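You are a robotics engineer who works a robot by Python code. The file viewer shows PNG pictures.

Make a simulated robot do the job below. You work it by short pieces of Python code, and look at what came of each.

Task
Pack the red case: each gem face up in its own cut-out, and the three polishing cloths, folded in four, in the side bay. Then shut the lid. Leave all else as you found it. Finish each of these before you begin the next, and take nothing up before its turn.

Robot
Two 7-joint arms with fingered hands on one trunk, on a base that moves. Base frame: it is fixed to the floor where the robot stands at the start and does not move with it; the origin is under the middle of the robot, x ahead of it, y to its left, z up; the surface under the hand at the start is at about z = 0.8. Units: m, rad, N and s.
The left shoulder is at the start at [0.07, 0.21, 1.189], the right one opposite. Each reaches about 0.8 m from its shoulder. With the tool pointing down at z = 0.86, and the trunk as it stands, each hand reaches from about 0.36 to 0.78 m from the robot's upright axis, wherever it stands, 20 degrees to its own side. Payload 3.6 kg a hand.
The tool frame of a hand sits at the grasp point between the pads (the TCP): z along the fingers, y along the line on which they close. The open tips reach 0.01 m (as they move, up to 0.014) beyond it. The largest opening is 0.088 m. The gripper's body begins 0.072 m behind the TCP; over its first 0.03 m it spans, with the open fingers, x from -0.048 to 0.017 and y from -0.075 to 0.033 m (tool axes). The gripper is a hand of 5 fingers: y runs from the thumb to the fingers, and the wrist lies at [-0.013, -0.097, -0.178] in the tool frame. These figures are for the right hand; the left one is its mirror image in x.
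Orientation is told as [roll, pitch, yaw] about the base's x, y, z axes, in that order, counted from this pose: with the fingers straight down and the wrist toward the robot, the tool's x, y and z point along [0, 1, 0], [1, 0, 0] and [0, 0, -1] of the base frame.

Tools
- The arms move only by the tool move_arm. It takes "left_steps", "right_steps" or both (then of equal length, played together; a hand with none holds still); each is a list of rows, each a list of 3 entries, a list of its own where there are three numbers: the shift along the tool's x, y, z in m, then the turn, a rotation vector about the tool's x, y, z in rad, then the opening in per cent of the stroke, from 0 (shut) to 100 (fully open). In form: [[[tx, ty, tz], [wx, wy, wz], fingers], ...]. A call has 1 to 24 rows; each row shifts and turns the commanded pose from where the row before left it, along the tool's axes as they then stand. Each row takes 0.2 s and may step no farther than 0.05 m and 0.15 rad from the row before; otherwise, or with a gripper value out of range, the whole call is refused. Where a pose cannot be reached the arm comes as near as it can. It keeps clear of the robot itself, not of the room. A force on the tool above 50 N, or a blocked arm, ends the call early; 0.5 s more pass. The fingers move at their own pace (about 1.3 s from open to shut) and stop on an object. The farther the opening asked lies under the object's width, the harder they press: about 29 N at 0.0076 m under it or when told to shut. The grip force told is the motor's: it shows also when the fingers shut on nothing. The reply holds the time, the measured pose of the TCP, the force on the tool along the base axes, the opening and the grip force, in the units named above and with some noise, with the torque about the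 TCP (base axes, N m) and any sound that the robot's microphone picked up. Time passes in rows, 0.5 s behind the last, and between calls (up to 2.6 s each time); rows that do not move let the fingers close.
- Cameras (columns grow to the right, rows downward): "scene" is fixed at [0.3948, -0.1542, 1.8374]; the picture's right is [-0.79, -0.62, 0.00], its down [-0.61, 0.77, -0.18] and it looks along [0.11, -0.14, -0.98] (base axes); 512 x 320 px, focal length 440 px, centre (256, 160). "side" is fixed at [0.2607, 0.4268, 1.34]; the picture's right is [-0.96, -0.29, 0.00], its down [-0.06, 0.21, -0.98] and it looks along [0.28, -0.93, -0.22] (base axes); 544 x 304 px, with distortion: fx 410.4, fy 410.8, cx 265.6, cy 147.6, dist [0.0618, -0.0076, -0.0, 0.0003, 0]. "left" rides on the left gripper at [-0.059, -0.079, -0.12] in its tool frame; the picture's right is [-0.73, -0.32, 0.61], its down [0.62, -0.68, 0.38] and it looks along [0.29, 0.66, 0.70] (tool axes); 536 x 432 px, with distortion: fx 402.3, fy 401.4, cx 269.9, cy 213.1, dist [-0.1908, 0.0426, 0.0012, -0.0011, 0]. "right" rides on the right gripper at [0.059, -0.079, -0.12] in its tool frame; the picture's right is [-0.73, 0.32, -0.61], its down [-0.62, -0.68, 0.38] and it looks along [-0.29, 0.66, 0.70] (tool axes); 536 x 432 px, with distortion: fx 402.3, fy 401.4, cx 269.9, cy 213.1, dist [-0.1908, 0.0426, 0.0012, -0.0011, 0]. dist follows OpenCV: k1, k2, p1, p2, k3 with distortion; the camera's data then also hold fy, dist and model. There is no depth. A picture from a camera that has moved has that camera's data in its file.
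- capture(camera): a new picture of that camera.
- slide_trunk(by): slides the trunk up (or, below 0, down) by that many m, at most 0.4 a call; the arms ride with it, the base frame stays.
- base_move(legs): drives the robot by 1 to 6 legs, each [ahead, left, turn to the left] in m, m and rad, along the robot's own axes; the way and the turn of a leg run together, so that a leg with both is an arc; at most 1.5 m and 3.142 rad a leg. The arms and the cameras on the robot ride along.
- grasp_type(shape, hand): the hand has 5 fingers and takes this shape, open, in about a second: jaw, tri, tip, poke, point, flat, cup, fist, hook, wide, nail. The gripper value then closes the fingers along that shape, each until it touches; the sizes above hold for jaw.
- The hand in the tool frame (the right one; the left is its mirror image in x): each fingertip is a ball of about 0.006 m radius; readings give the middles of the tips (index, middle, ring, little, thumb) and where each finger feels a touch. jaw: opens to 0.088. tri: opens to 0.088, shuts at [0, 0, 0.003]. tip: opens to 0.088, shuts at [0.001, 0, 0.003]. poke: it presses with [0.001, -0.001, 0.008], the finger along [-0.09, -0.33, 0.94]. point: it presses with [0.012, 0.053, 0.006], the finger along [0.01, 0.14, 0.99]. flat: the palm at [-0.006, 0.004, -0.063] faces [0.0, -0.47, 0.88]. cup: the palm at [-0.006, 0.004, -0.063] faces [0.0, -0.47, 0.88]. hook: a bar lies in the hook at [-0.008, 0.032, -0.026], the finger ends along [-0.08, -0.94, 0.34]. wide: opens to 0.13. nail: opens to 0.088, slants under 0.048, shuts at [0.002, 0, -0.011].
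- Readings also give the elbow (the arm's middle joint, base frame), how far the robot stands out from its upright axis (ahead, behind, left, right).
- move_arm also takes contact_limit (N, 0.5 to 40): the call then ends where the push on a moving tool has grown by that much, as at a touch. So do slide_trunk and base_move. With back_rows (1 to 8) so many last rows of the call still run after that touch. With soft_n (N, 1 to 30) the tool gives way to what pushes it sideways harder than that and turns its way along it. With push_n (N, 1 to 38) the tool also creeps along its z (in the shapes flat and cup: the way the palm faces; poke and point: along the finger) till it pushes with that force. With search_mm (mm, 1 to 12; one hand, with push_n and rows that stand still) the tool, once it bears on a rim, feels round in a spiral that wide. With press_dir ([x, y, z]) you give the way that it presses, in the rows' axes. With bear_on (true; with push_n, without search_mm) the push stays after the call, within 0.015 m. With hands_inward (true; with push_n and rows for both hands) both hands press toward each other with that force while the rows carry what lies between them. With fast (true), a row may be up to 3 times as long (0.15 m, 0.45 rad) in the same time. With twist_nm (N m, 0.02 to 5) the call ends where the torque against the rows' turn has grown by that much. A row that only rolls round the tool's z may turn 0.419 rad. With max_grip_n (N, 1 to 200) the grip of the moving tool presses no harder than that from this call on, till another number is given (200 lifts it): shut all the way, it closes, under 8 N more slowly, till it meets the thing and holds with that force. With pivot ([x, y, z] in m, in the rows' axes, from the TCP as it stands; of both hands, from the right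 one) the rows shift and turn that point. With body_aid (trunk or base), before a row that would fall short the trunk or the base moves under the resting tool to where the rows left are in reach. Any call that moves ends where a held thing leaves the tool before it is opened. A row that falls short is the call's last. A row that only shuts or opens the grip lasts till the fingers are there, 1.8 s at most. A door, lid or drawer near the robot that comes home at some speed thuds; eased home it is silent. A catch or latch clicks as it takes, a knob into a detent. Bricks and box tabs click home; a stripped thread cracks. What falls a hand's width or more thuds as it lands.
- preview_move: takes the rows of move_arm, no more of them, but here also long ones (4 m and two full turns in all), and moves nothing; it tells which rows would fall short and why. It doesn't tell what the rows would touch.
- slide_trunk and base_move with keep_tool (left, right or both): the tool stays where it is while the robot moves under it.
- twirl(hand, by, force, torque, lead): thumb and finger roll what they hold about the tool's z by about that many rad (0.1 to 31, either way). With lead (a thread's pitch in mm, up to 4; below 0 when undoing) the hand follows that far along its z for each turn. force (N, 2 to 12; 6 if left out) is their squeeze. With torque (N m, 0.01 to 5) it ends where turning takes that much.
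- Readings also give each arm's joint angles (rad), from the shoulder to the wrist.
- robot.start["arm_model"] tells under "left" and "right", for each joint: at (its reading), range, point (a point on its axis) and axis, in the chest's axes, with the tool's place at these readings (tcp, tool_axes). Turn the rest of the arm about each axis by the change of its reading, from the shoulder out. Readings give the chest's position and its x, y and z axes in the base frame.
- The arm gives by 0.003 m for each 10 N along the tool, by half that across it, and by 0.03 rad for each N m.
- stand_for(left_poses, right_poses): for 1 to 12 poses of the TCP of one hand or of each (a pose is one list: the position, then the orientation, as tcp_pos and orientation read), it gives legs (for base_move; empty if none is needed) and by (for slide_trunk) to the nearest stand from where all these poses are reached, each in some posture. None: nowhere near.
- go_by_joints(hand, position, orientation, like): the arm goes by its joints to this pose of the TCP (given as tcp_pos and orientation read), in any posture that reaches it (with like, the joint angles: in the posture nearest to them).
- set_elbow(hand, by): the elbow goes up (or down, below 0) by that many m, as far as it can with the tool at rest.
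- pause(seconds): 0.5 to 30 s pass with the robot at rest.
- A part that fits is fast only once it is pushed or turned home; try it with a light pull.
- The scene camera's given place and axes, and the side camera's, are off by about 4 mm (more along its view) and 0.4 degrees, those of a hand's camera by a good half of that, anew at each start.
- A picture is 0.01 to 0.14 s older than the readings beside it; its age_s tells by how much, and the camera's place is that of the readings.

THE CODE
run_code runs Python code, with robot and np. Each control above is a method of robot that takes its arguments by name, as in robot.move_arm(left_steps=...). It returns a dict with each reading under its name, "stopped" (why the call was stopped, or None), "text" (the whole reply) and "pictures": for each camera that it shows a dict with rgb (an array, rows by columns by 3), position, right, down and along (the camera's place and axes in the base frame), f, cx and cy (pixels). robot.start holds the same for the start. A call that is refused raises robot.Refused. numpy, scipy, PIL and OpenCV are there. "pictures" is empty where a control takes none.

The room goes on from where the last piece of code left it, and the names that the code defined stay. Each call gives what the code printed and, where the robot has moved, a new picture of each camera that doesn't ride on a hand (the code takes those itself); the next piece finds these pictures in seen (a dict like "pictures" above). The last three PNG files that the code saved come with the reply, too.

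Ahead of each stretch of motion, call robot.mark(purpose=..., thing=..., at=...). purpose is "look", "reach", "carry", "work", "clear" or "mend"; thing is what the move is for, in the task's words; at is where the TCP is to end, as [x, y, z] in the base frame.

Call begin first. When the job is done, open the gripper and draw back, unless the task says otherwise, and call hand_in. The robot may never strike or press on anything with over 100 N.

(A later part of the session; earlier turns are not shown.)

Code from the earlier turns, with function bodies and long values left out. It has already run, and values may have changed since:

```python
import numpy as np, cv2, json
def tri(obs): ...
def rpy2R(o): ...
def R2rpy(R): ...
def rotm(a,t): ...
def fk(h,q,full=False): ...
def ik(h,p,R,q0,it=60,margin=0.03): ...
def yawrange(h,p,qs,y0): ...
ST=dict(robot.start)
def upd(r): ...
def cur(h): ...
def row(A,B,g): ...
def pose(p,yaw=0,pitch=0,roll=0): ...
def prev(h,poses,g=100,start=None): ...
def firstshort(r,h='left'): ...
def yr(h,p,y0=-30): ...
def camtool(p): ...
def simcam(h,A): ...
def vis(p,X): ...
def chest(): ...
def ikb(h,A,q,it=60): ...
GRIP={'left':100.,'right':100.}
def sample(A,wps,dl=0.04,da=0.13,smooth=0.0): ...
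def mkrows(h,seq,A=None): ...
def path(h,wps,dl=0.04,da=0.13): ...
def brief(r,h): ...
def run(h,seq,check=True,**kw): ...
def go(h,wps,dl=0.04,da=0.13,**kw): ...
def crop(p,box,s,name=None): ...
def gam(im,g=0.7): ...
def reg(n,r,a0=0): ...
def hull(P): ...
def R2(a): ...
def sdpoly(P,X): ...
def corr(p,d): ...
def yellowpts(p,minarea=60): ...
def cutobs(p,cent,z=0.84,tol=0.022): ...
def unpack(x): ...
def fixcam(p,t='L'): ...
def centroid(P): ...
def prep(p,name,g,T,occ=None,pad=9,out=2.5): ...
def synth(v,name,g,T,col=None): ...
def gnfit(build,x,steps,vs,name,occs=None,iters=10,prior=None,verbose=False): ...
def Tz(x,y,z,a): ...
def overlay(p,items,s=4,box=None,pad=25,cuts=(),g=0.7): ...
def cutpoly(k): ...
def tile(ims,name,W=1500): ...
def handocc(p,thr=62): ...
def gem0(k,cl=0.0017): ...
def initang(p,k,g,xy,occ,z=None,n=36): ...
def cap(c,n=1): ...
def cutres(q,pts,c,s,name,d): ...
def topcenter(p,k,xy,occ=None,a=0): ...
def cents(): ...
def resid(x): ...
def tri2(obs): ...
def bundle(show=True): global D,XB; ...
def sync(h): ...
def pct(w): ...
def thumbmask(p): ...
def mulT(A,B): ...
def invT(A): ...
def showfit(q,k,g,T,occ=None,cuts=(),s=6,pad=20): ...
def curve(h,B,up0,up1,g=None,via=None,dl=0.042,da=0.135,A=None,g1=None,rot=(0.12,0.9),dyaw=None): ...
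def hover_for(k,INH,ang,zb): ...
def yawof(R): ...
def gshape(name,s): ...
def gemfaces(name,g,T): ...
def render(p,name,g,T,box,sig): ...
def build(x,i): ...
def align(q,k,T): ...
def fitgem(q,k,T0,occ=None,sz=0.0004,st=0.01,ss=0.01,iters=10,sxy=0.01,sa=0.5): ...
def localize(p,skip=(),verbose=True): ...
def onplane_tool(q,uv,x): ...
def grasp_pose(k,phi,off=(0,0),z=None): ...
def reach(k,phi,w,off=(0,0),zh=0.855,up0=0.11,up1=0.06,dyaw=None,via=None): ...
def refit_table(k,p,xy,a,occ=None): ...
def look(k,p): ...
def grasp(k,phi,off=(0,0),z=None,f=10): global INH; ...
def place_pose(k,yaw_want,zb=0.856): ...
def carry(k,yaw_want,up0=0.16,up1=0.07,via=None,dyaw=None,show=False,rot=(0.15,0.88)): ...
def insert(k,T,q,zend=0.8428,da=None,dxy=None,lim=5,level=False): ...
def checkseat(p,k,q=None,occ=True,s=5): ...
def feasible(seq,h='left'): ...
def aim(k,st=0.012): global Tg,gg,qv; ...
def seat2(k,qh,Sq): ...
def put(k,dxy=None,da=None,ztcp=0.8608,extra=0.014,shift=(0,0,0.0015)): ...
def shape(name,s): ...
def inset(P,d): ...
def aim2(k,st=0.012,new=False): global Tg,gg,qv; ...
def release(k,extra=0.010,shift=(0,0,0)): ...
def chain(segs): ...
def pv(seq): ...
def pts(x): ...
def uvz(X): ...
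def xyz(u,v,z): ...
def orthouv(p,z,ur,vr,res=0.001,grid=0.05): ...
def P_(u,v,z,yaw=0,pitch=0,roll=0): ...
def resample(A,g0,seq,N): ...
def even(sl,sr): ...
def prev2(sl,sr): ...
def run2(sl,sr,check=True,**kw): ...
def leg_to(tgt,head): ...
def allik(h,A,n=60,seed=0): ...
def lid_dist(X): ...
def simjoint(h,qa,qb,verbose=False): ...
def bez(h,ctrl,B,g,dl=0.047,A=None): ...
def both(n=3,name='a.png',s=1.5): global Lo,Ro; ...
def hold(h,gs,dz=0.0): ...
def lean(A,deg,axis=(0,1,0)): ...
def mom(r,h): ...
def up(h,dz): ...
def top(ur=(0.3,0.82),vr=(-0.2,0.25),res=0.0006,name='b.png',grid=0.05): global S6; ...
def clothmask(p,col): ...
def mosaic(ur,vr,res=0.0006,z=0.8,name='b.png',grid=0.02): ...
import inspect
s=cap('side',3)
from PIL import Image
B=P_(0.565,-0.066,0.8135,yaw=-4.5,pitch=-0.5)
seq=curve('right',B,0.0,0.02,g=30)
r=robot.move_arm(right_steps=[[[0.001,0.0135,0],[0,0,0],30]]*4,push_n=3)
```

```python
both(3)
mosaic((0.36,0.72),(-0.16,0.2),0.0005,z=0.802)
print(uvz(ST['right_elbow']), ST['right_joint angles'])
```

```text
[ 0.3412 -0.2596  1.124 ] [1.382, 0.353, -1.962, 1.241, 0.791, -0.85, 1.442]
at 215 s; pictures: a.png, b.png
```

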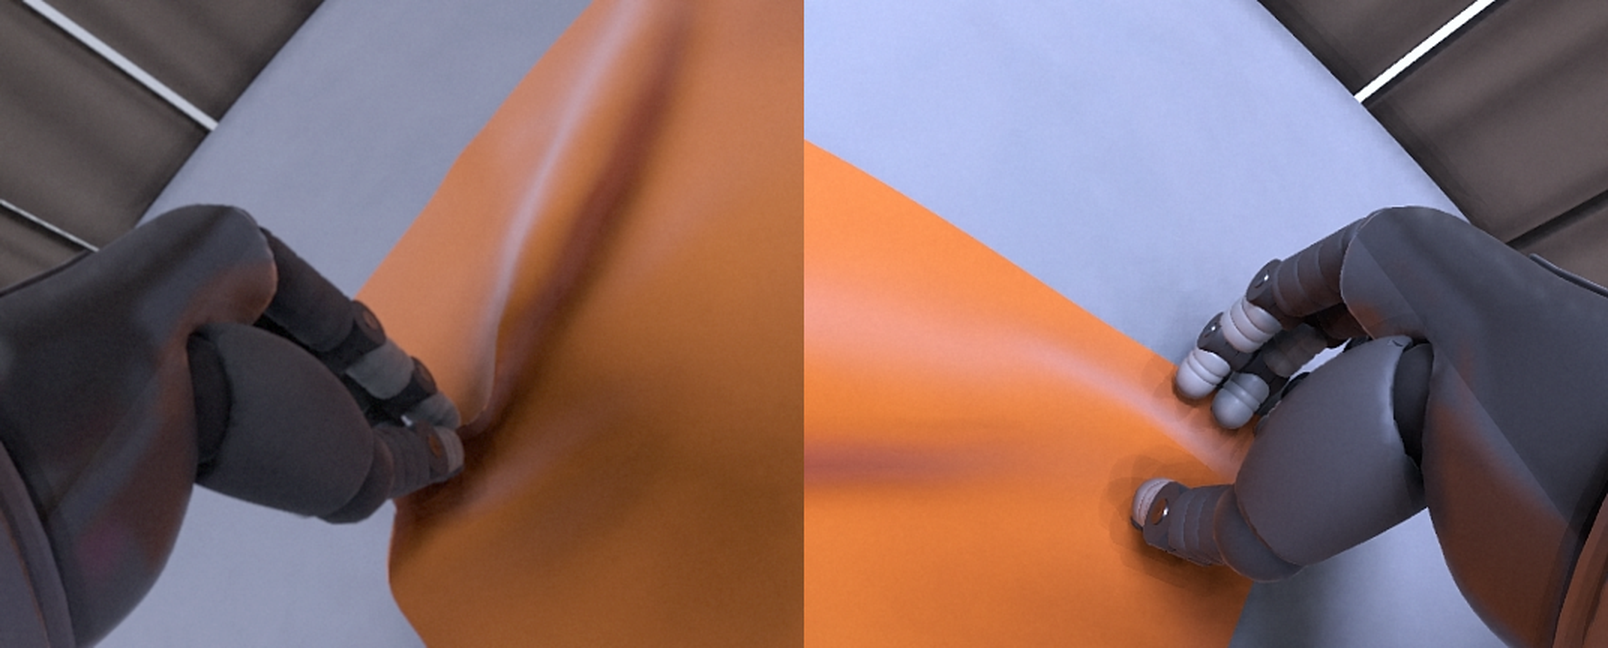

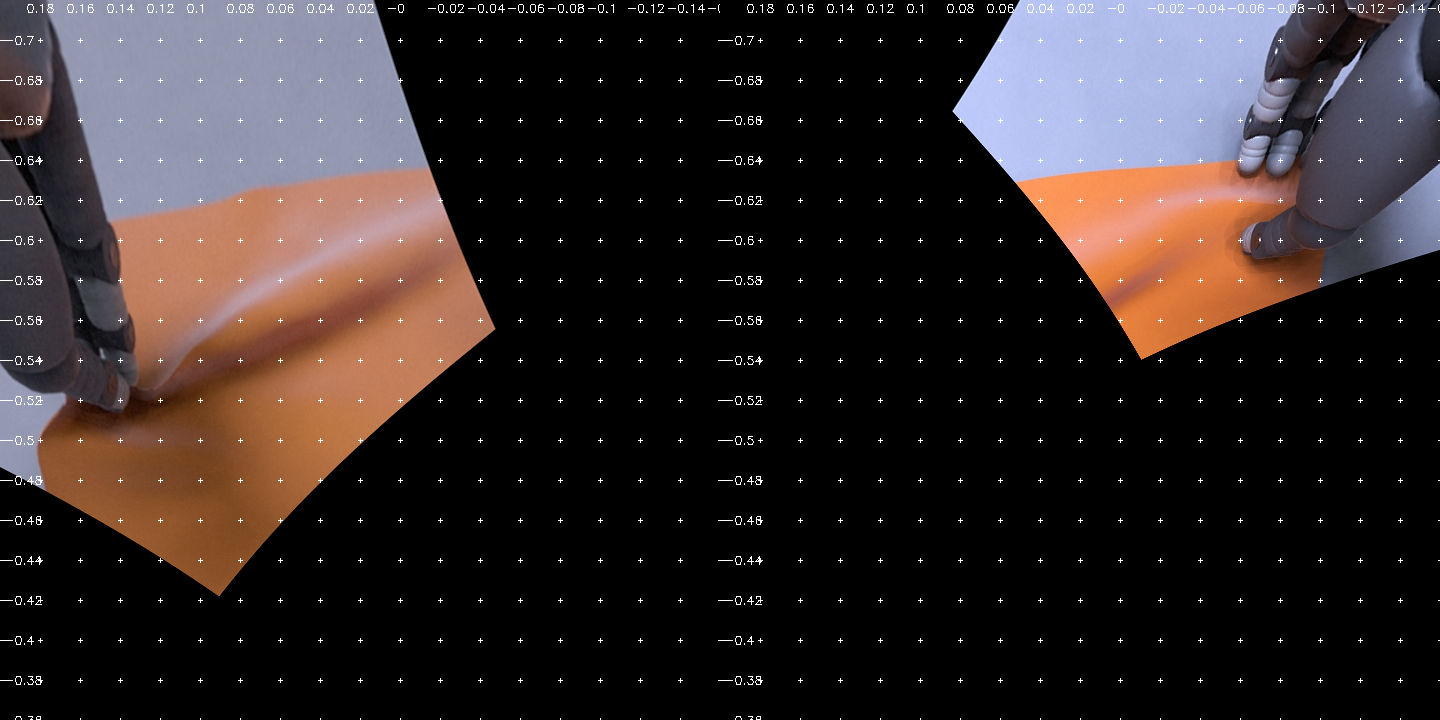

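```python
B=P_(0.528,-0.066,0.822,yaw=-4.5,pitch=-0.5)
robot.mark(purpose='reach',thing='orange polishing cloth',at=list(map(float,xyz(0.528,-0.066,0.81))))
seq=curve('right',B,0.025,0.01,g=35)
r=run('right',seq)
both(3)
mosaic((0.36,0.72),(-0.16,0.2),0.0005,z=0.802)
```

```text
right t 216.2 pos [ 0.5326 -0.0059  0.8212] rpy [ 0.2 -0.6  1.9] err mm [ 0.5  0.9 -0.8] deg [ 0.2 -0.1 -0. ] F [0.3, -0.8, -0.5] w 0.0319 gf 0.1 stop None
    ["right joints allow a turn about the tool's z of: [1.571, -0.873]"]
at 216 s; pictures: scene, side, a.png, b.png
```

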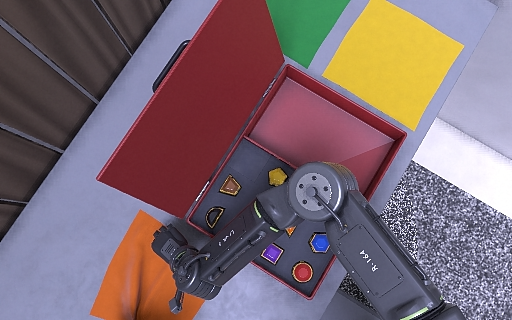

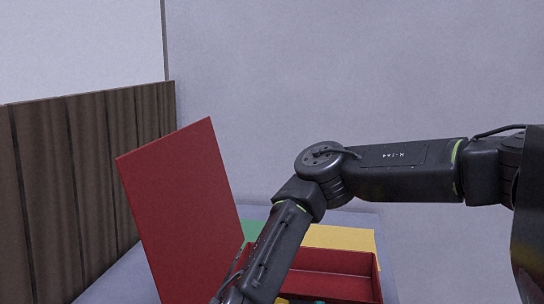

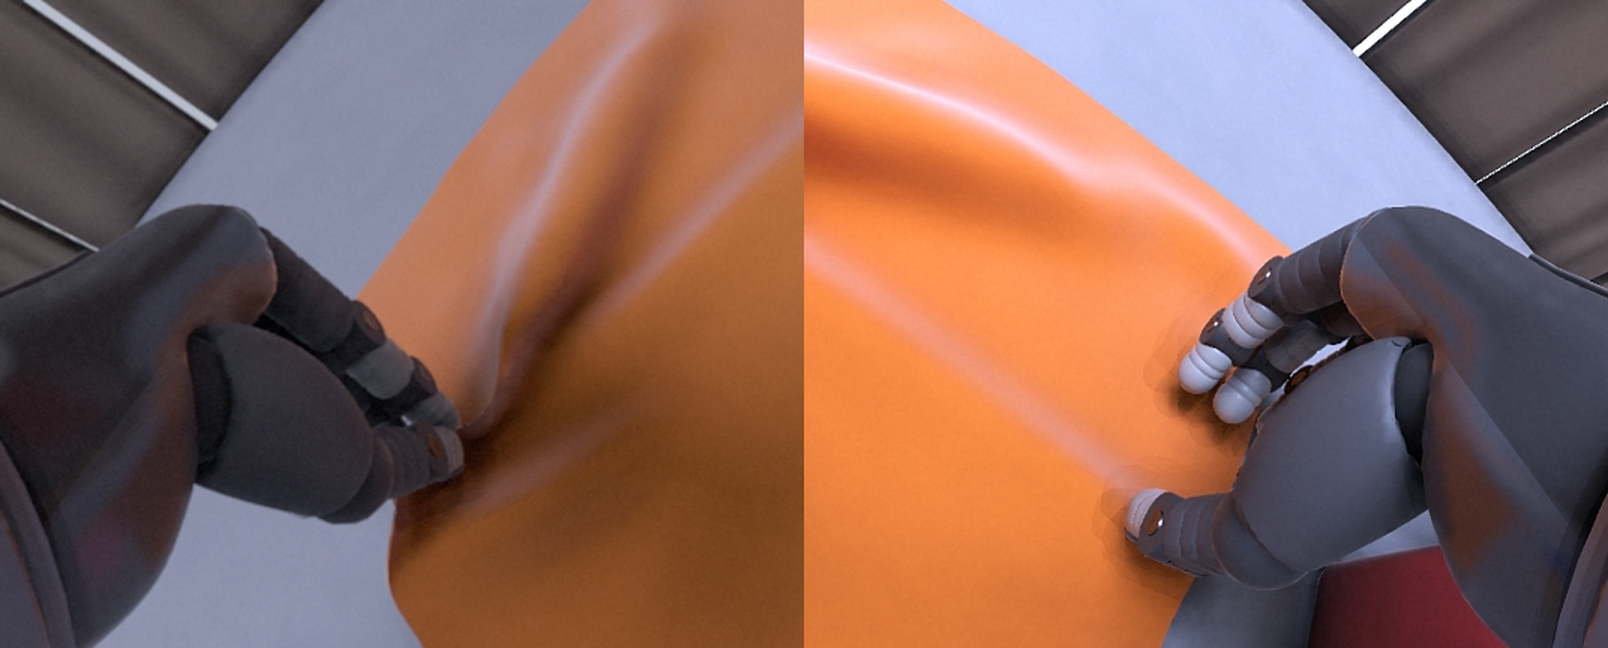

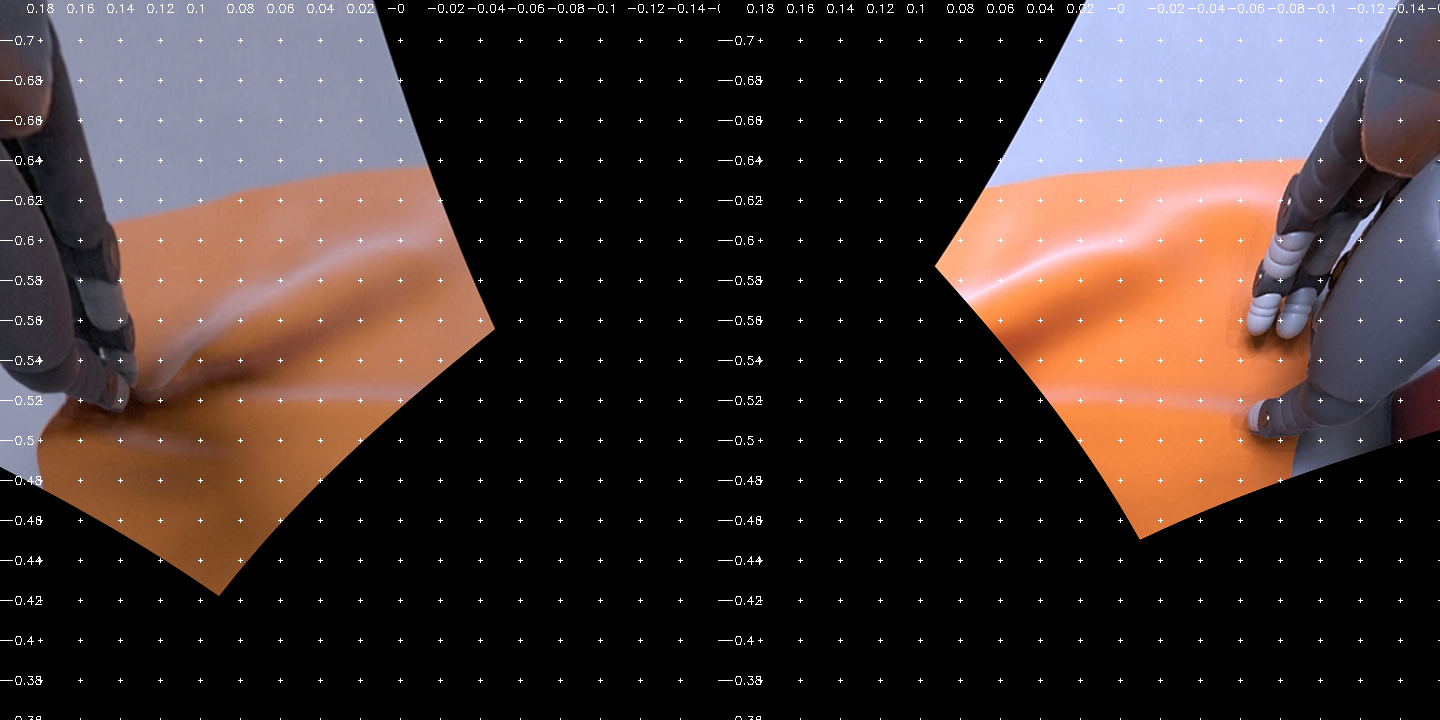

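```python
B=P_(0.523,-0.064,0.8115,yaw=-4.5,pitch=-0.5)
r=run('right',[(B,35)])
r=robot.move_arm(right_steps=[[[0,0,0],[0,0,0],35]]*4,push_n=8,bear_on=True); upd(r); sync('right')
print(r['stopped'],uvz(r['right_tcp_pos']),r['right_force'],r['right_moment'],r['right_fingertips'])
r=robot.move_arm(right_steps=[[[0,0,0],[0,0,0],0]]*8,push_n=8,max_grip_n=7); upd(r); sync('right'); GRIP['right']=0
print(r['text'])
both(3)
```

```text
right t 217.1 pos [ 0.5274 -0.0052  0.8113] rpy [ 0.2 -0.5  1.9] err mm [ 0.5  0.1 -0.2] deg [ 0.2 -0.  -0. ] F [0.6, -0.6, -0.3] w 0.0319 gf 0.1 stop None
    ["right joints allow a turn about the tool's z of: [1.745, -0.873]"]
None [ 0.5241 -0.0634  0.8099] [0.7, -0.5, 7.1] [0.12, -0.2, 0.02] [[0.0055, 0.0184, 0.0034], [-0.0094, 0.0189, 0.0024], [-0.0229, 0.0154, 0.0011], [-0.0362, 0.0173, -0.0097], [0.0, -0.0135, 0.0009]]
time: 220.8
left_tcp_pos: [0.491, 0.1863, 0.8388]
left_orientation: [0.005, -0.009, 0.037]
left_force: [-0.4, -1.3, -0.3]
left_mean force: [-0.45, -1.25, -0.62]
left_moment: [0.21, 0.04, 0.22]
left_grip_width: 0.0
left_gripper_force: 14.9
left_shape: jaw
left_fingertips: [[-0.0042, 0.0038, 0.0036], [0.0093, 0.0011, 0.0047], [0.0242, -0.0007, -0.0007], [0.0355, -0.0003, -0.01], [-0.0011, -0.005, 0.002]]
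left_joint angles: [1.538, 0.562, -2.112, 1.838, 0.599, -0.981, 1.689]
left_elbow: [0.28, 0.419, 1.166]
right_tcp_pos: [0.5279, -0.0046, 0.809]
right_orientation: [0.007, -0.014, 0.033]
right_force: [1.5, -0.8, 9.4]
right_mean force: [1.16, -0.68, 7.23]
right_moment: [0.18, -0.05, 0.07]
right_grip_width: 0.0103
right_gripper_force: 6.7
right_shape: jaw
right_fingertips: [[0.0049, 0.0071, 0.0026], [-0.0091, 0.009, 0.002], [-0.0232, 0.0067, 0.0011], [-0.0362, 0.0076, -0.0104], [0.0004, -0.0049, 0.0005]]
right_joint angles: [1.375, 0.515, -1.988, 1.7, 0.557, -1.07, 1.73]
right_elbow: [0.355, -0.268, 1.124]
right joints allow a turn about the tool's z of: [1.745, -0.873]
trunk travel left (down, up): [-0.726, 0.214]
robot x, y, heading: [-0.0181, 0.0328, 0.106]
stands out: [0.59, 0.27, 0.43, 0.41]
chest position: [-0.0203, 0.0312, 1.192]
chest axes: [[0.9941, 0.1084, -0.0011], [-0.1085, 0.9941, -0.0002], [0.0011, 0.0003, 1.0]]
at 221 s; pictures: scene, side, a.png
```

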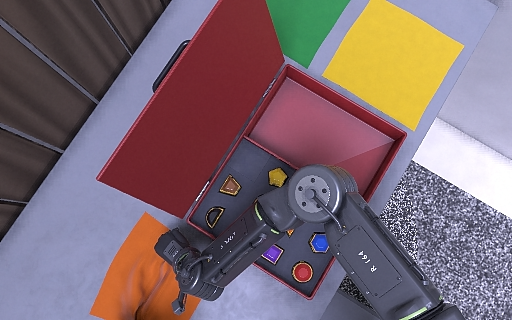

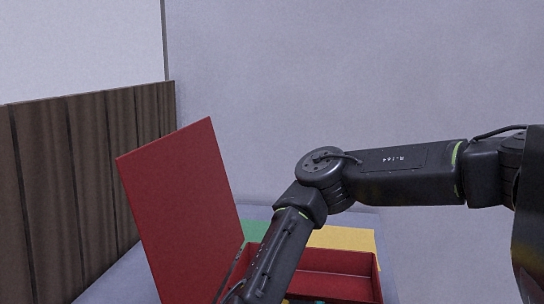

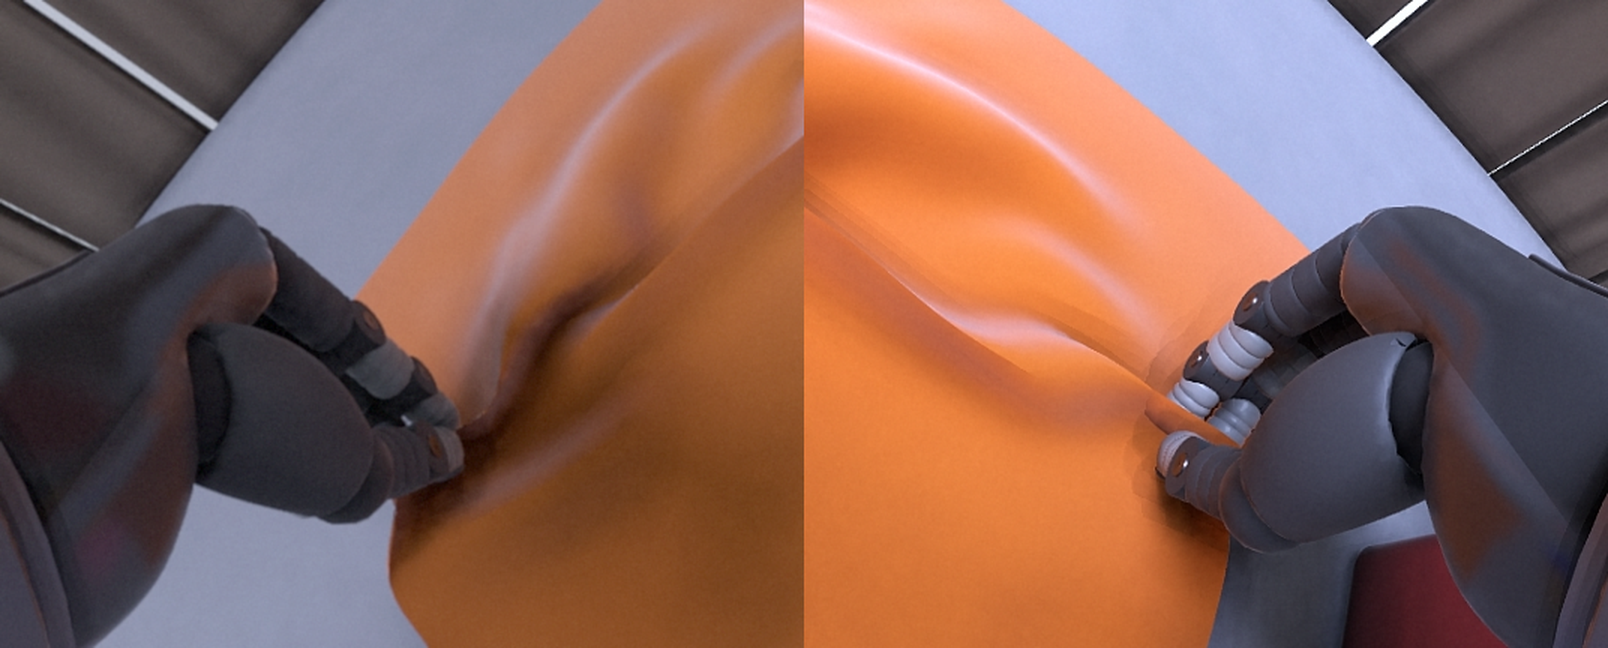

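```python
robot.mark(purpose='work',thing='orange polishing cloth (first fold)',at=list(map(float,xyz(0.523,-0.064,0.84))))
r=robot.move_arm(right_steps=[[[0,0,-0.0075],[0,0,0],0]]*4); upd(r); sync('right')
print(r['stopped'],uvz(r['right_tcp_pos']),r['right_force'],r['right_grip_width'],r['right_gripper_force'],r['right_fingertips'])
both(3)
```

```text
None [ 0.5227 -0.0637  0.8349] [-0.6, -0.3, -0.5] 0.0097 6.9 [[0.0041, 0.0078, 0.0022], [-0.0091, 0.009, 0.002], [-0.0232, 0.0067, 0.0011], [-0.0355, 0.0054, -0.0102], [-0.0006, -0.0046, -0.0002]]
at 222 s; pictures: scene, side, a.png
```

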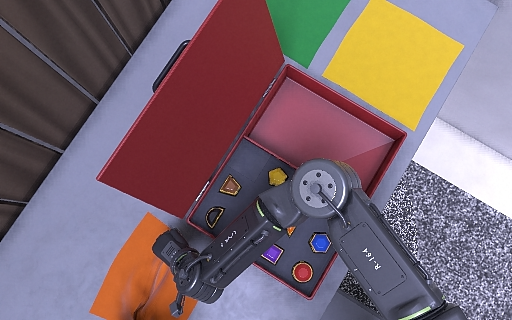

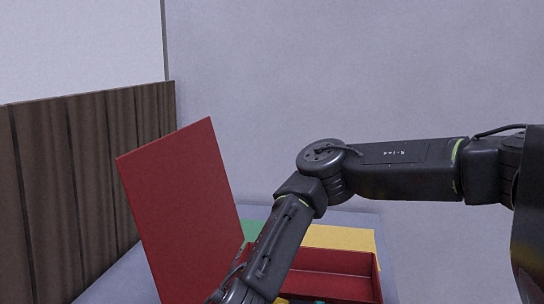

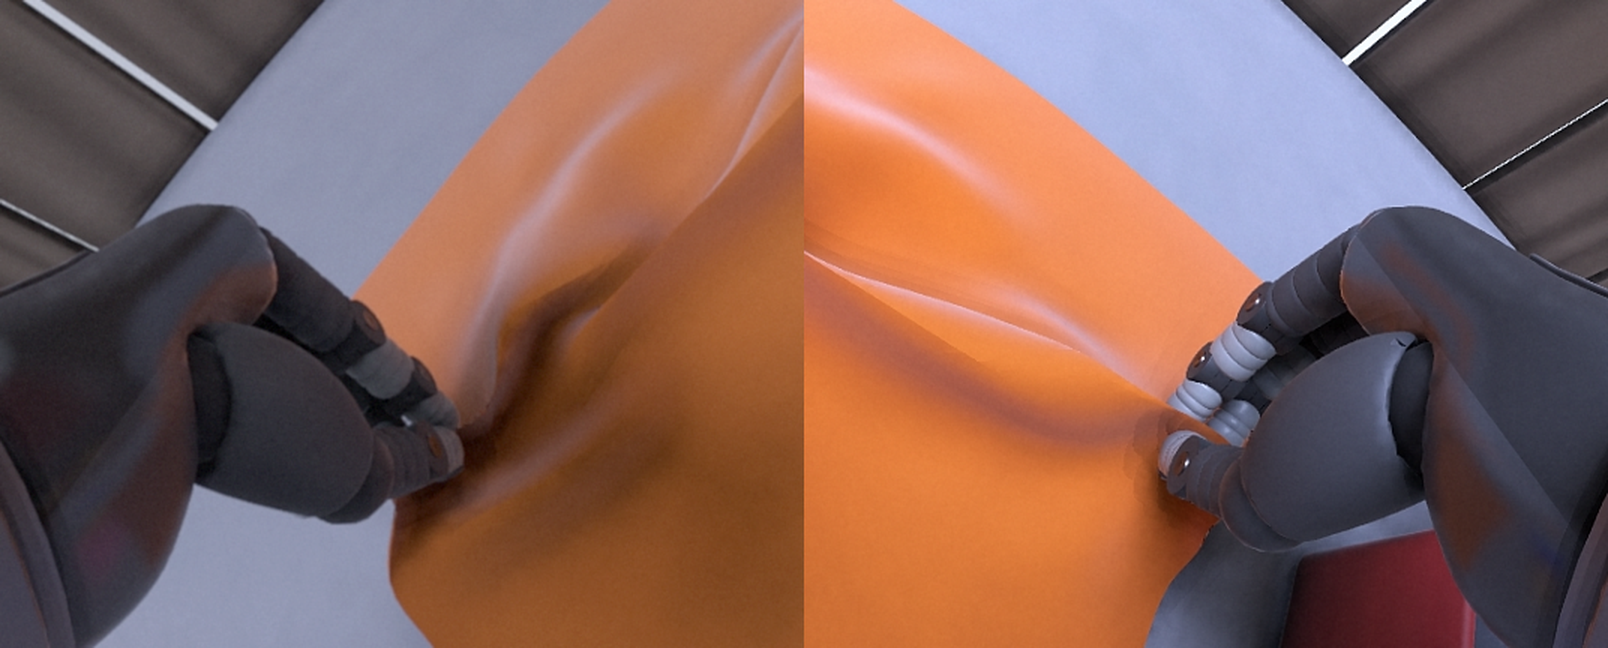

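```python
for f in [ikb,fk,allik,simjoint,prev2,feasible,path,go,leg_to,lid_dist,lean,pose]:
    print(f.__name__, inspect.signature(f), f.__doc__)
import dis
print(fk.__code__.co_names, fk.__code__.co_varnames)
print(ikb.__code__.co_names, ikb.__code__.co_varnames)
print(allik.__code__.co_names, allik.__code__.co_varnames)
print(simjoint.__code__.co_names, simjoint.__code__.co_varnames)
am=robot.start['arm_model']; print(am['right'])
print(ikb('left',P_(0.51,0.035,0.812,yaw=-90),np.array(ST['left_joint angles'])))
print(ikb('right',P_(0.42,0.035,0.812,yaw=90),np.array(ST['right_joint angles'])))
```

```text
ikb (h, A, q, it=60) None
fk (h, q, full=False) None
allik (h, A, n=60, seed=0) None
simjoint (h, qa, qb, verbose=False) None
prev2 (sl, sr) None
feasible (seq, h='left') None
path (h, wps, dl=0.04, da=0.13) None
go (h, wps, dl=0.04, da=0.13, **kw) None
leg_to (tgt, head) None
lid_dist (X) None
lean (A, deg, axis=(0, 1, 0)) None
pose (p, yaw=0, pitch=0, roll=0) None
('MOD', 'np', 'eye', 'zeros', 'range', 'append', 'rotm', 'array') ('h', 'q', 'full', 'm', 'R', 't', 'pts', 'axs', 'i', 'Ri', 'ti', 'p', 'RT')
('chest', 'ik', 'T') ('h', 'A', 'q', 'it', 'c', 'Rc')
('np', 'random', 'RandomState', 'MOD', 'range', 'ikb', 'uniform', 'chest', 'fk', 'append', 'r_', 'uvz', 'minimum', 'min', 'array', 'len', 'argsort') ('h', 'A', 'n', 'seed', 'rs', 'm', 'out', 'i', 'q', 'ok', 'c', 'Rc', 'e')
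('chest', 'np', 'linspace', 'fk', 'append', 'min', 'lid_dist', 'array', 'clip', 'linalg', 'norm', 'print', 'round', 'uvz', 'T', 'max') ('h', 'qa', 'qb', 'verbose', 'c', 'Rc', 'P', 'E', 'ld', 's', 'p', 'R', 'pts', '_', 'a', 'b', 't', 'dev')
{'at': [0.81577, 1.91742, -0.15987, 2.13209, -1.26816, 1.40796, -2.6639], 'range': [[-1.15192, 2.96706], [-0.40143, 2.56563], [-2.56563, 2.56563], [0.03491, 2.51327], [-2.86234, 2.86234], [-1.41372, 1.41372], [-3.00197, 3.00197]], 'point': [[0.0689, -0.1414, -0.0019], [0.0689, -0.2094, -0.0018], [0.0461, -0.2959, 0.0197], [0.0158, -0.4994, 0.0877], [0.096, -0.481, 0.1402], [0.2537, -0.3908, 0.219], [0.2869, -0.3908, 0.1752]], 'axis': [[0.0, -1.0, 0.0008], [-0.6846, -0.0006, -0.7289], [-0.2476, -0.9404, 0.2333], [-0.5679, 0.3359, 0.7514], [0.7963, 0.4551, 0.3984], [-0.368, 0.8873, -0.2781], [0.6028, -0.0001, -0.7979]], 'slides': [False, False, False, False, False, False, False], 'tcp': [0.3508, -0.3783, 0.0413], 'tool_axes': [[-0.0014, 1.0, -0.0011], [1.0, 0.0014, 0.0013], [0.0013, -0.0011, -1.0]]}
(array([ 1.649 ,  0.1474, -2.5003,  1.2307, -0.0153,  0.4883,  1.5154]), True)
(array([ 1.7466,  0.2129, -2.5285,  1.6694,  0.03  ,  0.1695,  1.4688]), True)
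at 222 s; pictures: none, as the robot has not moved
```

```python
np.set_printoptions(precision=3,suppress=True,linewidth=160)
print(chest())
for h,A in [('left',P_(0.51,0.035,0.812,yaw=-90)),('right',P_(0.42,0.035,0.812,yaw=90)),('left',P_(0.42,0.035,0.812,yaw=-90)),('right',P_(0.51,0.035,0.812,yaw=90)),('left',P_(0.51,0.035,0.96,yaw=-90)),('right',P_(0.42,0.035,0.96,yaw=90))]:
    o=allik(h,A,n=60)
    print(h,uvz(A[0])); print(o[:: max(1,len(o)//8)])
print(fk('right',np.array(ST['right_joint angles']),full=True))
```

```text
(array([-0.019,  0.031,  1.192]), array([[ 0.994, -0.108,  0.002],
       [ 0.108,  0.994,  0.   ],
       [-0.002,  0.   ,  1.   ]]))
left [0.51  0.035 0.812]
[[ 0.695  0.157 -0.659  1.233  1.062 -1.381 -1.024  0.267  0.274  0.969  0.033]
 [ 0.698  0.161 -0.667  1.233  1.069 -1.376 -1.022  0.268  0.275  0.97   0.038]
 [ 0.712  0.176 -0.698  1.232  1.095 -1.358 -1.012  0.27   0.279  0.973  0.056]
 [ 0.8    0.261 -0.895  1.233 -1.886  1.241  2.181  0.283  0.3    0.992  0.173]
 [ 0.852  0.297 -1.     1.232  1.337 -1.178 -0.943  0.29   0.309  1.003  0.236]
 [ 0.912  0.329 -1.115  1.232  1.425 -1.111 -0.928  0.298  0.318  1.017  0.303]
 [ 1.181  0.385 -1.592  1.231  1.807 -0.84  -0.944  0.327  0.331  1.077  0.574]
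 [ 1.561  0.242 -2.295  1.231 -0.437  0.519  1.787  0.357  0.295  1.167  0.27 ]
 [ 1.631  0.172 -2.453  1.232 -0.119  0.49   1.583  0.36   0.277  1.185  0.113]]
right [0.42  0.035 0.812]
[[ 0.494  0.294 -0.729  1.669  1.014 -1.383 -0.796  0.213 -0.248  0.937  0.031]
 [ 0.496  0.297 -0.734  1.67   1.017 -1.38  -0.794  0.213 -0.248  0.937  0.034]
 [ 0.498  0.299 -0.736  1.67  -2.122  1.377  2.349  0.214 -0.249  0.938  0.036]
 [ 0.547  0.345 -0.814  1.67   1.071 -1.318 -0.757  0.223 -0.261  0.948  0.096]
 [ 0.645  0.42  -0.964  1.669  1.16  -1.207 -0.7    0.239 -0.281  0.968  0.207]
 [ 0.677  0.439 -1.011  1.67   1.186 -1.173 -0.684  0.244 -0.286  0.975  0.241]
 [ 0.896  0.523 -1.315  1.669  1.34  -0.962 -0.609  0.275 -0.306  1.021  0.451]
 [ 1.248  0.529 -1.787  1.67   1.584 -0.645 -0.561  0.315 -0.308  1.095  0.769]
 [ 1.688  0.286 -2.426  1.67  -0.564  0.196  1.988  0.352 -0.246  1.203  0.14 ]
 [ 1.715  0.254 -2.472  1.669  2.82  -0.177 -1.363  0.354 -0.237  1.211  0.042]]
left [0.42  0.035 0.812]
[[ 0.489  0.308 -0.723  1.679  1.02  -1.383 -0.795  0.213  0.318  0.936  0.031]
 [ 0.493  0.312 -0.729  1.68   1.024 -1.378 -0.792  0.214  0.319  0.937  0.035]
 [ 0.494  0.313 -0.731  1.68   1.025 -1.377 -0.791  0.214  0.319  0.937  0.037]
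 [ 0.538  0.356 -0.803  1.679  1.072 -1.322 -0.759  0.222  0.331  0.947  0.091]
 [ 0.645  0.437 -0.964  1.679  1.167 -1.202 -0.698  0.24   0.351  0.969  0.211]
 [ 0.672  0.454 -1.004  1.68   1.188 -1.173 -0.685  0.244  0.356  0.975  0.24 ]
 [ 0.894  0.539 -1.313  1.679  1.342 -0.96  -0.609  0.275  0.377  1.021  0.453]
 [ 1.252  0.545 -1.792  1.679  1.586 -0.641 -0.561  0.315  0.378  1.097  0.773]
 [ 1.681  0.312 -2.412  1.679 -0.651  0.203  2.058  0.352  0.319  1.2    0.154]
 [ 1.719  0.268 -2.478  1.679  2.821 -0.174 -1.369  0.355  0.307  1.211  0.041]]
right [0.51  0.035 0.812]
[[ 0.699  0.141 -0.66   1.22   1.055 -1.38  -1.028  0.267 -0.203  0.97   0.033]
 [ 0.702  0.144 -0.666  1.218  1.061 -1.376 -1.027  0.267 -0.204  0.971  0.038]
 [ 0.717  0.162 -0.702  1.219  1.092 -1.355 -1.015  0.27  -0.208  0.974  0.059]
 [ 0.805  0.246 -0.9    1.219 -1.888  1.238  2.178  0.283 -0.23   0.993  0.175]
 [ 0.849  0.277 -0.99   1.219  1.324 -1.185 -0.947  0.289 -0.238  1.003  0.229]
 [ 0.91   0.31  -1.106  1.219  1.415 -1.117 -0.932  0.297 -0.246  1.016  0.297]
 [ 1.186  0.367 -1.6    1.218  1.816 -0.837 -0.947  0.327 -0.261  1.078  0.577]
 [ 1.557  0.227 -2.292  1.218 -0.436  0.522  1.788  0.356 -0.225  1.166  0.274]
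 [ 1.628  0.155 -2.454  1.22  -0.109  0.493  1.58   0.359 -0.207  1.185  0.111]]
left [0.51  0.035 0.96 ]
[[ 1.067  0.362 -0.957  1.459  1.438 -1.384 -0.68   0.32   0.33   1.061  0.03 ]
 [ 1.067  0.362 -0.958  1.458  1.438 -1.384 -0.681  0.321  0.329  1.061  0.03 ]
 [ 1.067  0.362 -0.958  1.458  1.438 -1.384 -0.681  0.321  0.329  1.061  0.03 ]
 [ 1.067  0.362 -0.958  1.458  1.438 -1.384 -0.681  0.321  0.329  1.062  0.03 ]
 [ 1.068  0.362 -0.958  1.458 -1.703  1.384  2.461  0.321  0.329  1.062  0.03 ]
 [ 1.068  0.363 -0.959  1.458  1.44  -1.383 -0.68   0.321  0.33   1.062  0.031]
 [ 1.079  0.37  -0.977  1.458  1.453 -1.37  -0.679  0.321  0.331  1.064  0.044]
 [ 1.096  0.38  -1.006  1.458  1.474 -1.35  -0.677  0.322  0.334  1.069  0.064]
 [ 1.15   0.409 -1.094  1.458  1.538 -1.29  -0.672  0.326  0.341  1.082  0.124]
 [ 1.811  0.389 -2.109  1.458  2.436 -0.701 -0.976  0.342  0.336  1.245  0.426]
 [ 1.869  0.352 -2.207  1.457 -0.563  0.66   2.077  0.342  0.327  1.26   0.359]
 [ 1.933  0.303 -2.319  1.457 -0.377  0.623  1.955  0.341  0.314  1.277  0.247]
 [ 1.953  0.284 -2.356  1.458  2.832 -0.613 -1.232  0.34   0.309  1.282  0.031]
 [ 2.02   0.211 -2.487  1.458 -0.054  0.595  1.732  0.337  0.29   1.3    0.079]]
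right [0.42  0.035 0.96 ]
[[ 0.94   0.475 -0.955  1.877  1.358 -1.383 -0.418  0.291 -0.297  1.036  0.03 ]
 [ 0.941  0.476 -0.956  1.877  1.358 -1.383 -0.418  0.291 -0.297  1.036  0.031]
 [ 0.948  0.48  -0.965  1.877 -1.778  1.375  2.725  0.291 -0.298  1.038  0.038]
 [ 0.965  0.49  -0.988  1.877  1.375 -1.356 -0.412  0.293 -0.3    1.042  0.057]
 [ 0.976  0.497 -1.002  1.877  1.383 -1.344 -0.41   0.294 -0.302  1.045  0.07 ]
 [ 1.024  0.522 -1.064  1.877  1.416 -1.294 -0.401  0.297 -0.308  1.057  0.12 ]
 [ 1.062  0.539 -1.112  1.877  1.441 -1.255 -0.395  0.3   -0.313  1.066  0.159]
 [ 1.099  0.553 -1.158  1.877  1.464 -1.22  -0.391  0.302 -0.316  1.075  0.194]
 [ 1.108  0.557 -1.17   1.877  1.47  -1.211 -0.39   0.303 -0.317  1.078  0.203]
 [ 1.126  0.563 -1.192  1.877  1.482 -1.193 -0.388  0.304 -0.318  1.082  0.221]
 [ 1.983  0.44  -2.255  1.877 -0.821  0.435  2.407  0.322 -0.288  1.288  0.31 ]
 [ 1.99   0.435 -2.265  1.877  2.34  -0.428 -0.749  0.322 -0.286  1.29   0.301]
 [ 2.079  0.358 -2.388  1.877 -0.493  0.356  2.147  0.32  -0.266  1.315  0.177]
 [ 2.116  0.318 -2.441  1.877  2.828 -0.335 -1.145  0.318 -0.255  1.325  0.034]
 [ 2.178  0.24  -2.536  1.877  0.06   0.32   1.677  0.314 -0.234  1.342  0.03 ]]
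(array([ 0.539, -0.094, -0.357]), array([[ 0.075,  0.997,  0.012],
       [ 0.997, -0.075,  0.003],
       [ 0.004,  0.011, -1.   ]]), array([[ 0.069, -0.141, -0.002],
       [ 0.069, -0.209, -0.002],
       [ 0.147, -0.257, -0.013],
       [ 0.341, -0.345, -0.054],
       [ 0.39 , -0.274, -0.098],
       [ 0.439, -0.1  , -0.18 ],
       [ 0.473, -0.103, -0.224]]), array([[ 0.   , -1.   ,  0.001],
       [-0.148, -0.001, -0.989],
       [ 0.847, -0.517, -0.127],
       [ 0.331,  0.326,  0.886],
       [ 0.247,  0.876, -0.414],
       [ 0.793,  0.063,  0.607],
       [ 0.609, -0.043, -0.792]]))
at 222 s; pictures: none, as the robot has not moved
```

```python
def lin2(AL,BL,AR,BR,n,gl=0,gr=0):
    from scipy.spatial.transform import Rotation as Rot, Slerp
    out=[]
    for A,B,g in ((AL,BL,gl),(AR,BR,gr)):
        sl=Slerp([0,1],Rot.from_matrix([A[1],B[1]]))
        out.append([((A[0]+(B[0]-A[0])*t, sl(t).as_matrix()),g) for t in np.arange(1,n+1)/n])
    return out
print(GRIP)
AL=cur('left');AR=cur('right')
BL=P_(0.545,0.133,0.94,yaw=-4.5,pitch=-0.5); BR=P_(0.545,-0.066,0.94,yaw=-4.5,pitch=-0.5)
sl,sr=lin2(AL,BL,AR,BR,7)
robot.mark(purpose='work',thing='orange polishing cloth (first fold)',at=list(map(float,BR[0])))
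r=run2(sl,sr)
both(3)
top((0.3,0.75),(-0.25,0.3),0.0008)
```

```text
{'left': 0, 'right': 0}
left uvz [0.546 0.132 0.938] err [ 0.8 -0.5 -2.2] rpy [ 0.  -0.5  1.6] F [-0.2, -1.0, -0.7] w 0.0 gf 15.2 elbow [0.32  0.392 1.226] touch None
right uvz [ 0.545 -0.065  0.94 ] err [-0.3  0.7 -0.2] rpy [-0.2 -0.7  1.9] F [-0.1, -0.3, -0.7] w 0.0097 gf 7.4 elbow [ 0.323 -0.323  1.198] touch None
t 224.3 stop None ['stands out: [0.61, 0.27, 0.43, 0.42]']
at 226 s; pictures: scene, side, a.png, b.png
```

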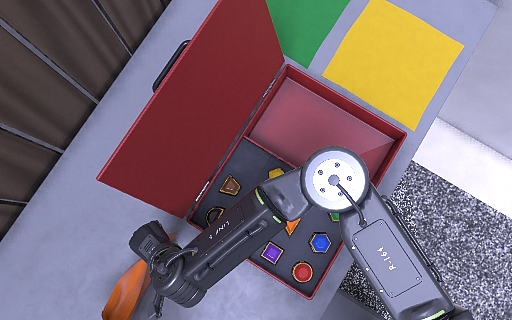

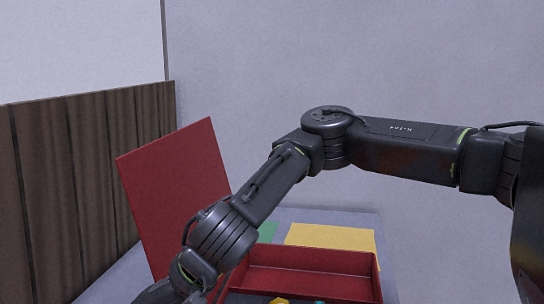

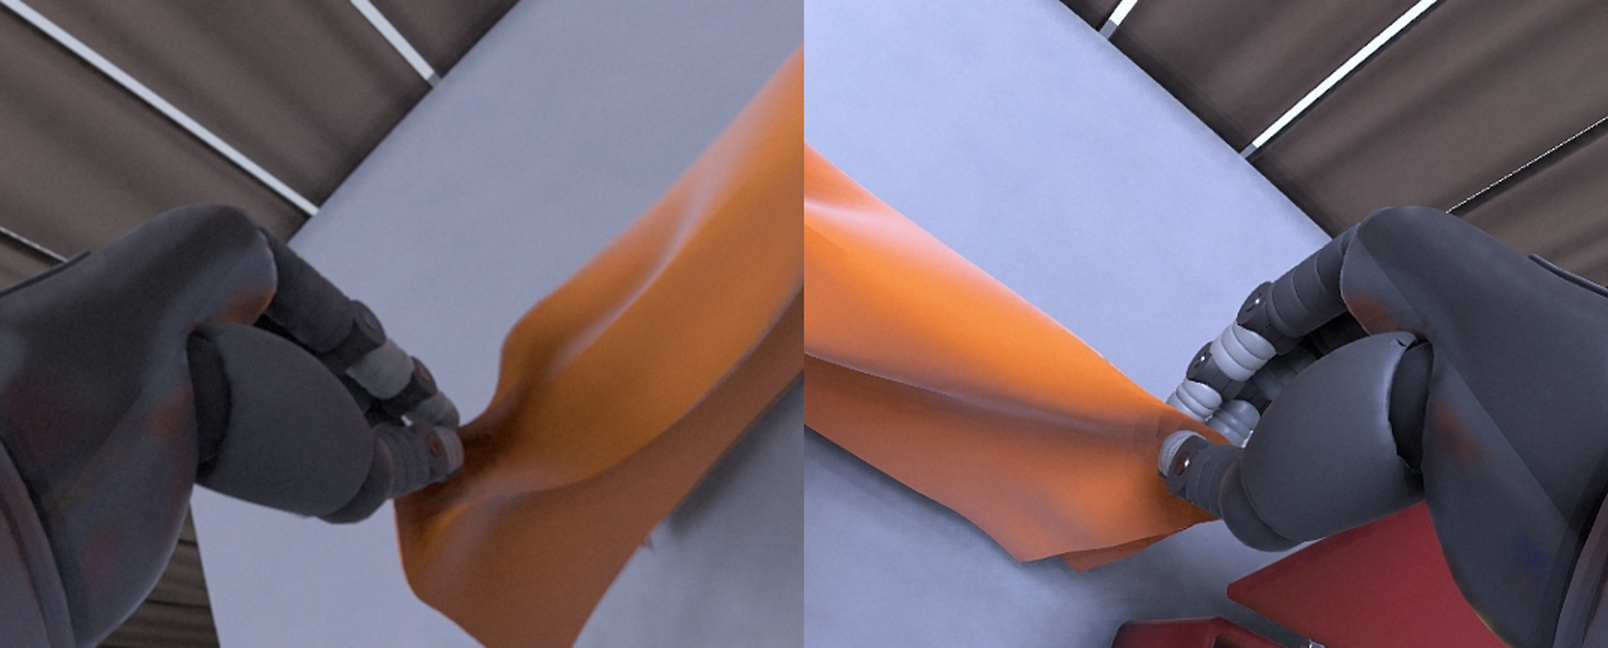

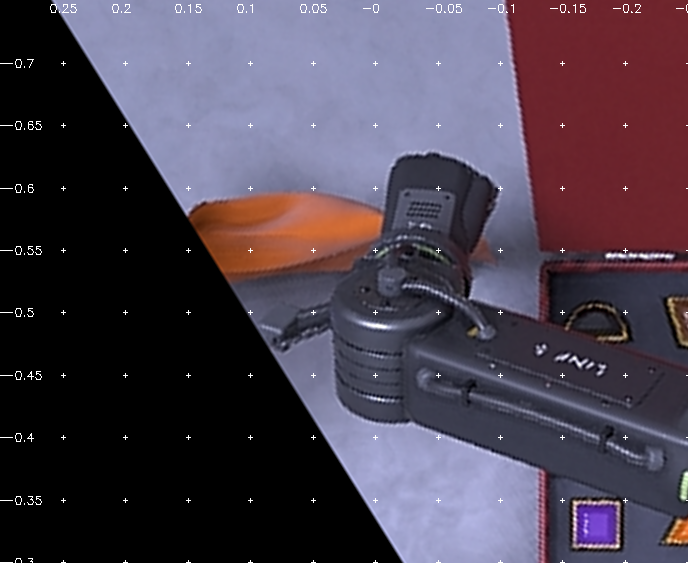

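```python
prof=[(0.532,0.936),(0.518,0.929),(0.503,0.919),(0.488,0.906),(0.473,0.891),(0.458,0.875),(0.443,0.859),(0.428,0.844),(0.414,0.831),(0.403,0.823),(0.396,0.819)]
sl=[(P_(u,0.134,z,yaw=-4.5,pitch=-0.5),0) for u,z in prof]
sr=[(P_(u,-0.066,z,yaw=-4.5,pitch=-0.5),0) for u,z in prof]
robot.mark(purpose='work',thing='orange polishing cloth (first fold)',at=list(map(float,sr[-1][0][0])))
r=run2(sl,sr)
both(3)
mosaic((0.32,0.62),(-0.16,0.2),0.0005,z=0.804)
```

```text
left uvz [0.396 0.134 0.816] err [ 0.2 -0.2 -2.8] rpy [-0.1 -0.5  1.7] F [-0.3, -0.9, -0.1] w 0.0 gf 15.4 elbow [0.308 0.407 1.139] touch None
right uvz [ 0.396 -0.065  0.818] err [-0.1  0.7 -0.7] rpy [-0.2 -0.7  1.9] F [0.4, -0.4, -0.1] w 0.0097 gf 6.9 elbow [ 0.312 -0.329  1.128] touch None
t 228.4 stop None ['stands out: [0.46, 0.27, 0.45, 0.43]']
at 228 s; pictures: scene, side, a.png, b.png
```

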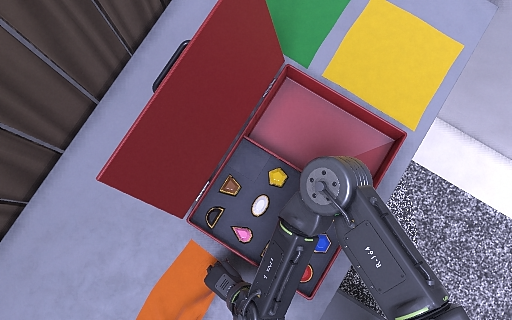

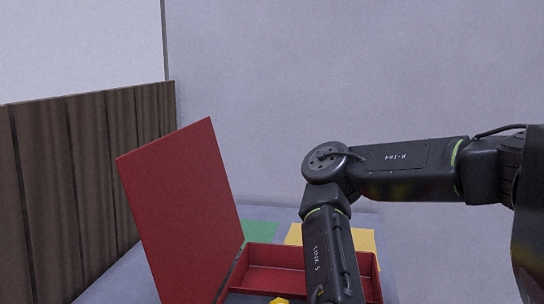

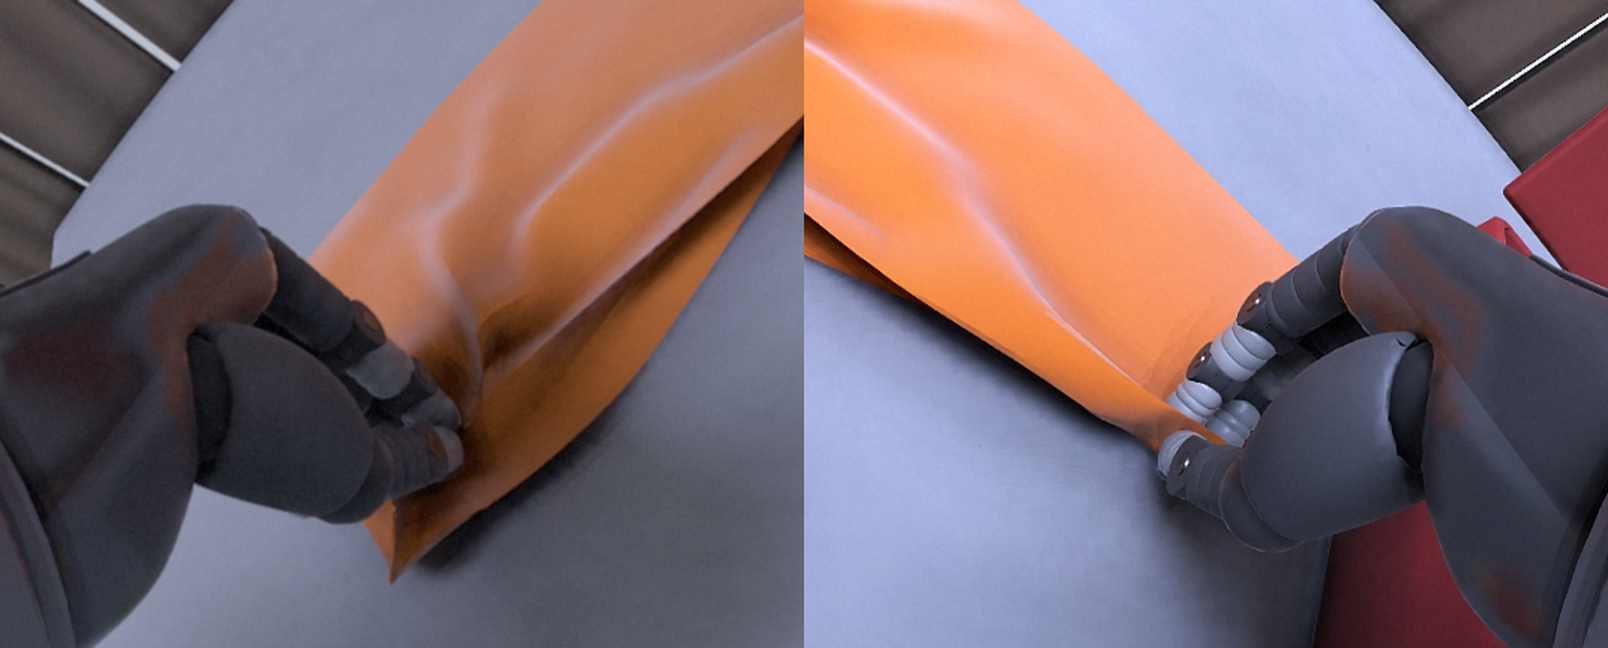

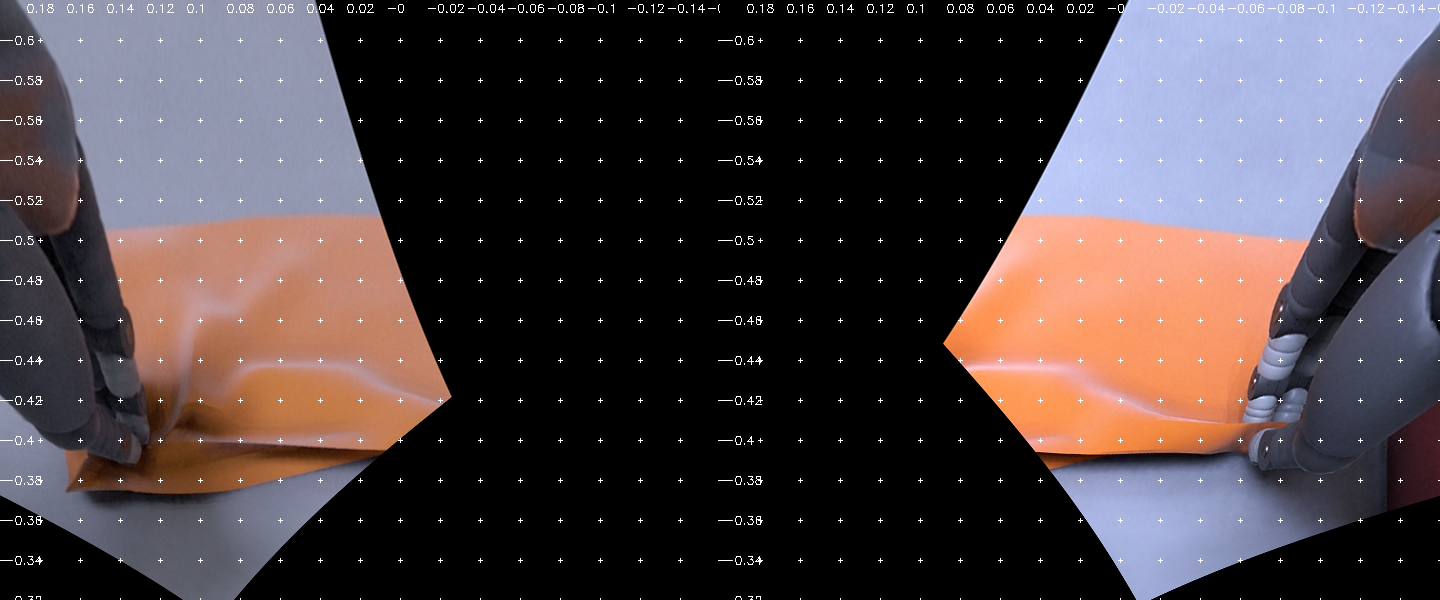

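```python
sl=[(P_(0.396,0.134,0.819,yaw=-4.5,pitch=-0.5),40)]*3+[(P_(0.396,0.134,z,yaw=-4.5,pitch=-0.5),40) for z in (0.835,0.862,0.89)]
sr=[(P_(0.396,-0.066,0.819,yaw=-4.5,pitch=-0.5),40)]*3+[(P_(0.396,-0.066,z,yaw=-4.5,pitch=-0.5),40) for z in (0.835,0.862,0.89)]
robot.mark(purpose='clear',thing='orange polishing cloth',at=list(map(float,sr[-1][0][0])))
r=run2(sl,sr)
both(3)
mosaic((0.32,0.62),(-0.16,0.2),0.0005,z=0.804)
```

```text
left uvz [0.396 0.134 0.887] err [-0.1  0.2 -3.3] rpy [-0.1 -0.5  1.7] F [-0.6, -1.1, -0.8] w 0.0358 gf 0.1 elbow [0.304 0.421 1.184] touch None
right uvz [ 0.396 -0.065  0.889] err [-0.3  0.9 -0.6] rpy [-0.2 -0.7  1.9] F [-0.1, 0.1, -0.3] w 0.0358 gf 0.1 elbow [ 0.322 -0.325  1.205] touch None
t 231.2 stop None ['stands out: [0.47, 0.27, 0.46, 0.43]']
at 231 s; pictures: scene, side, a.png, b.png
```

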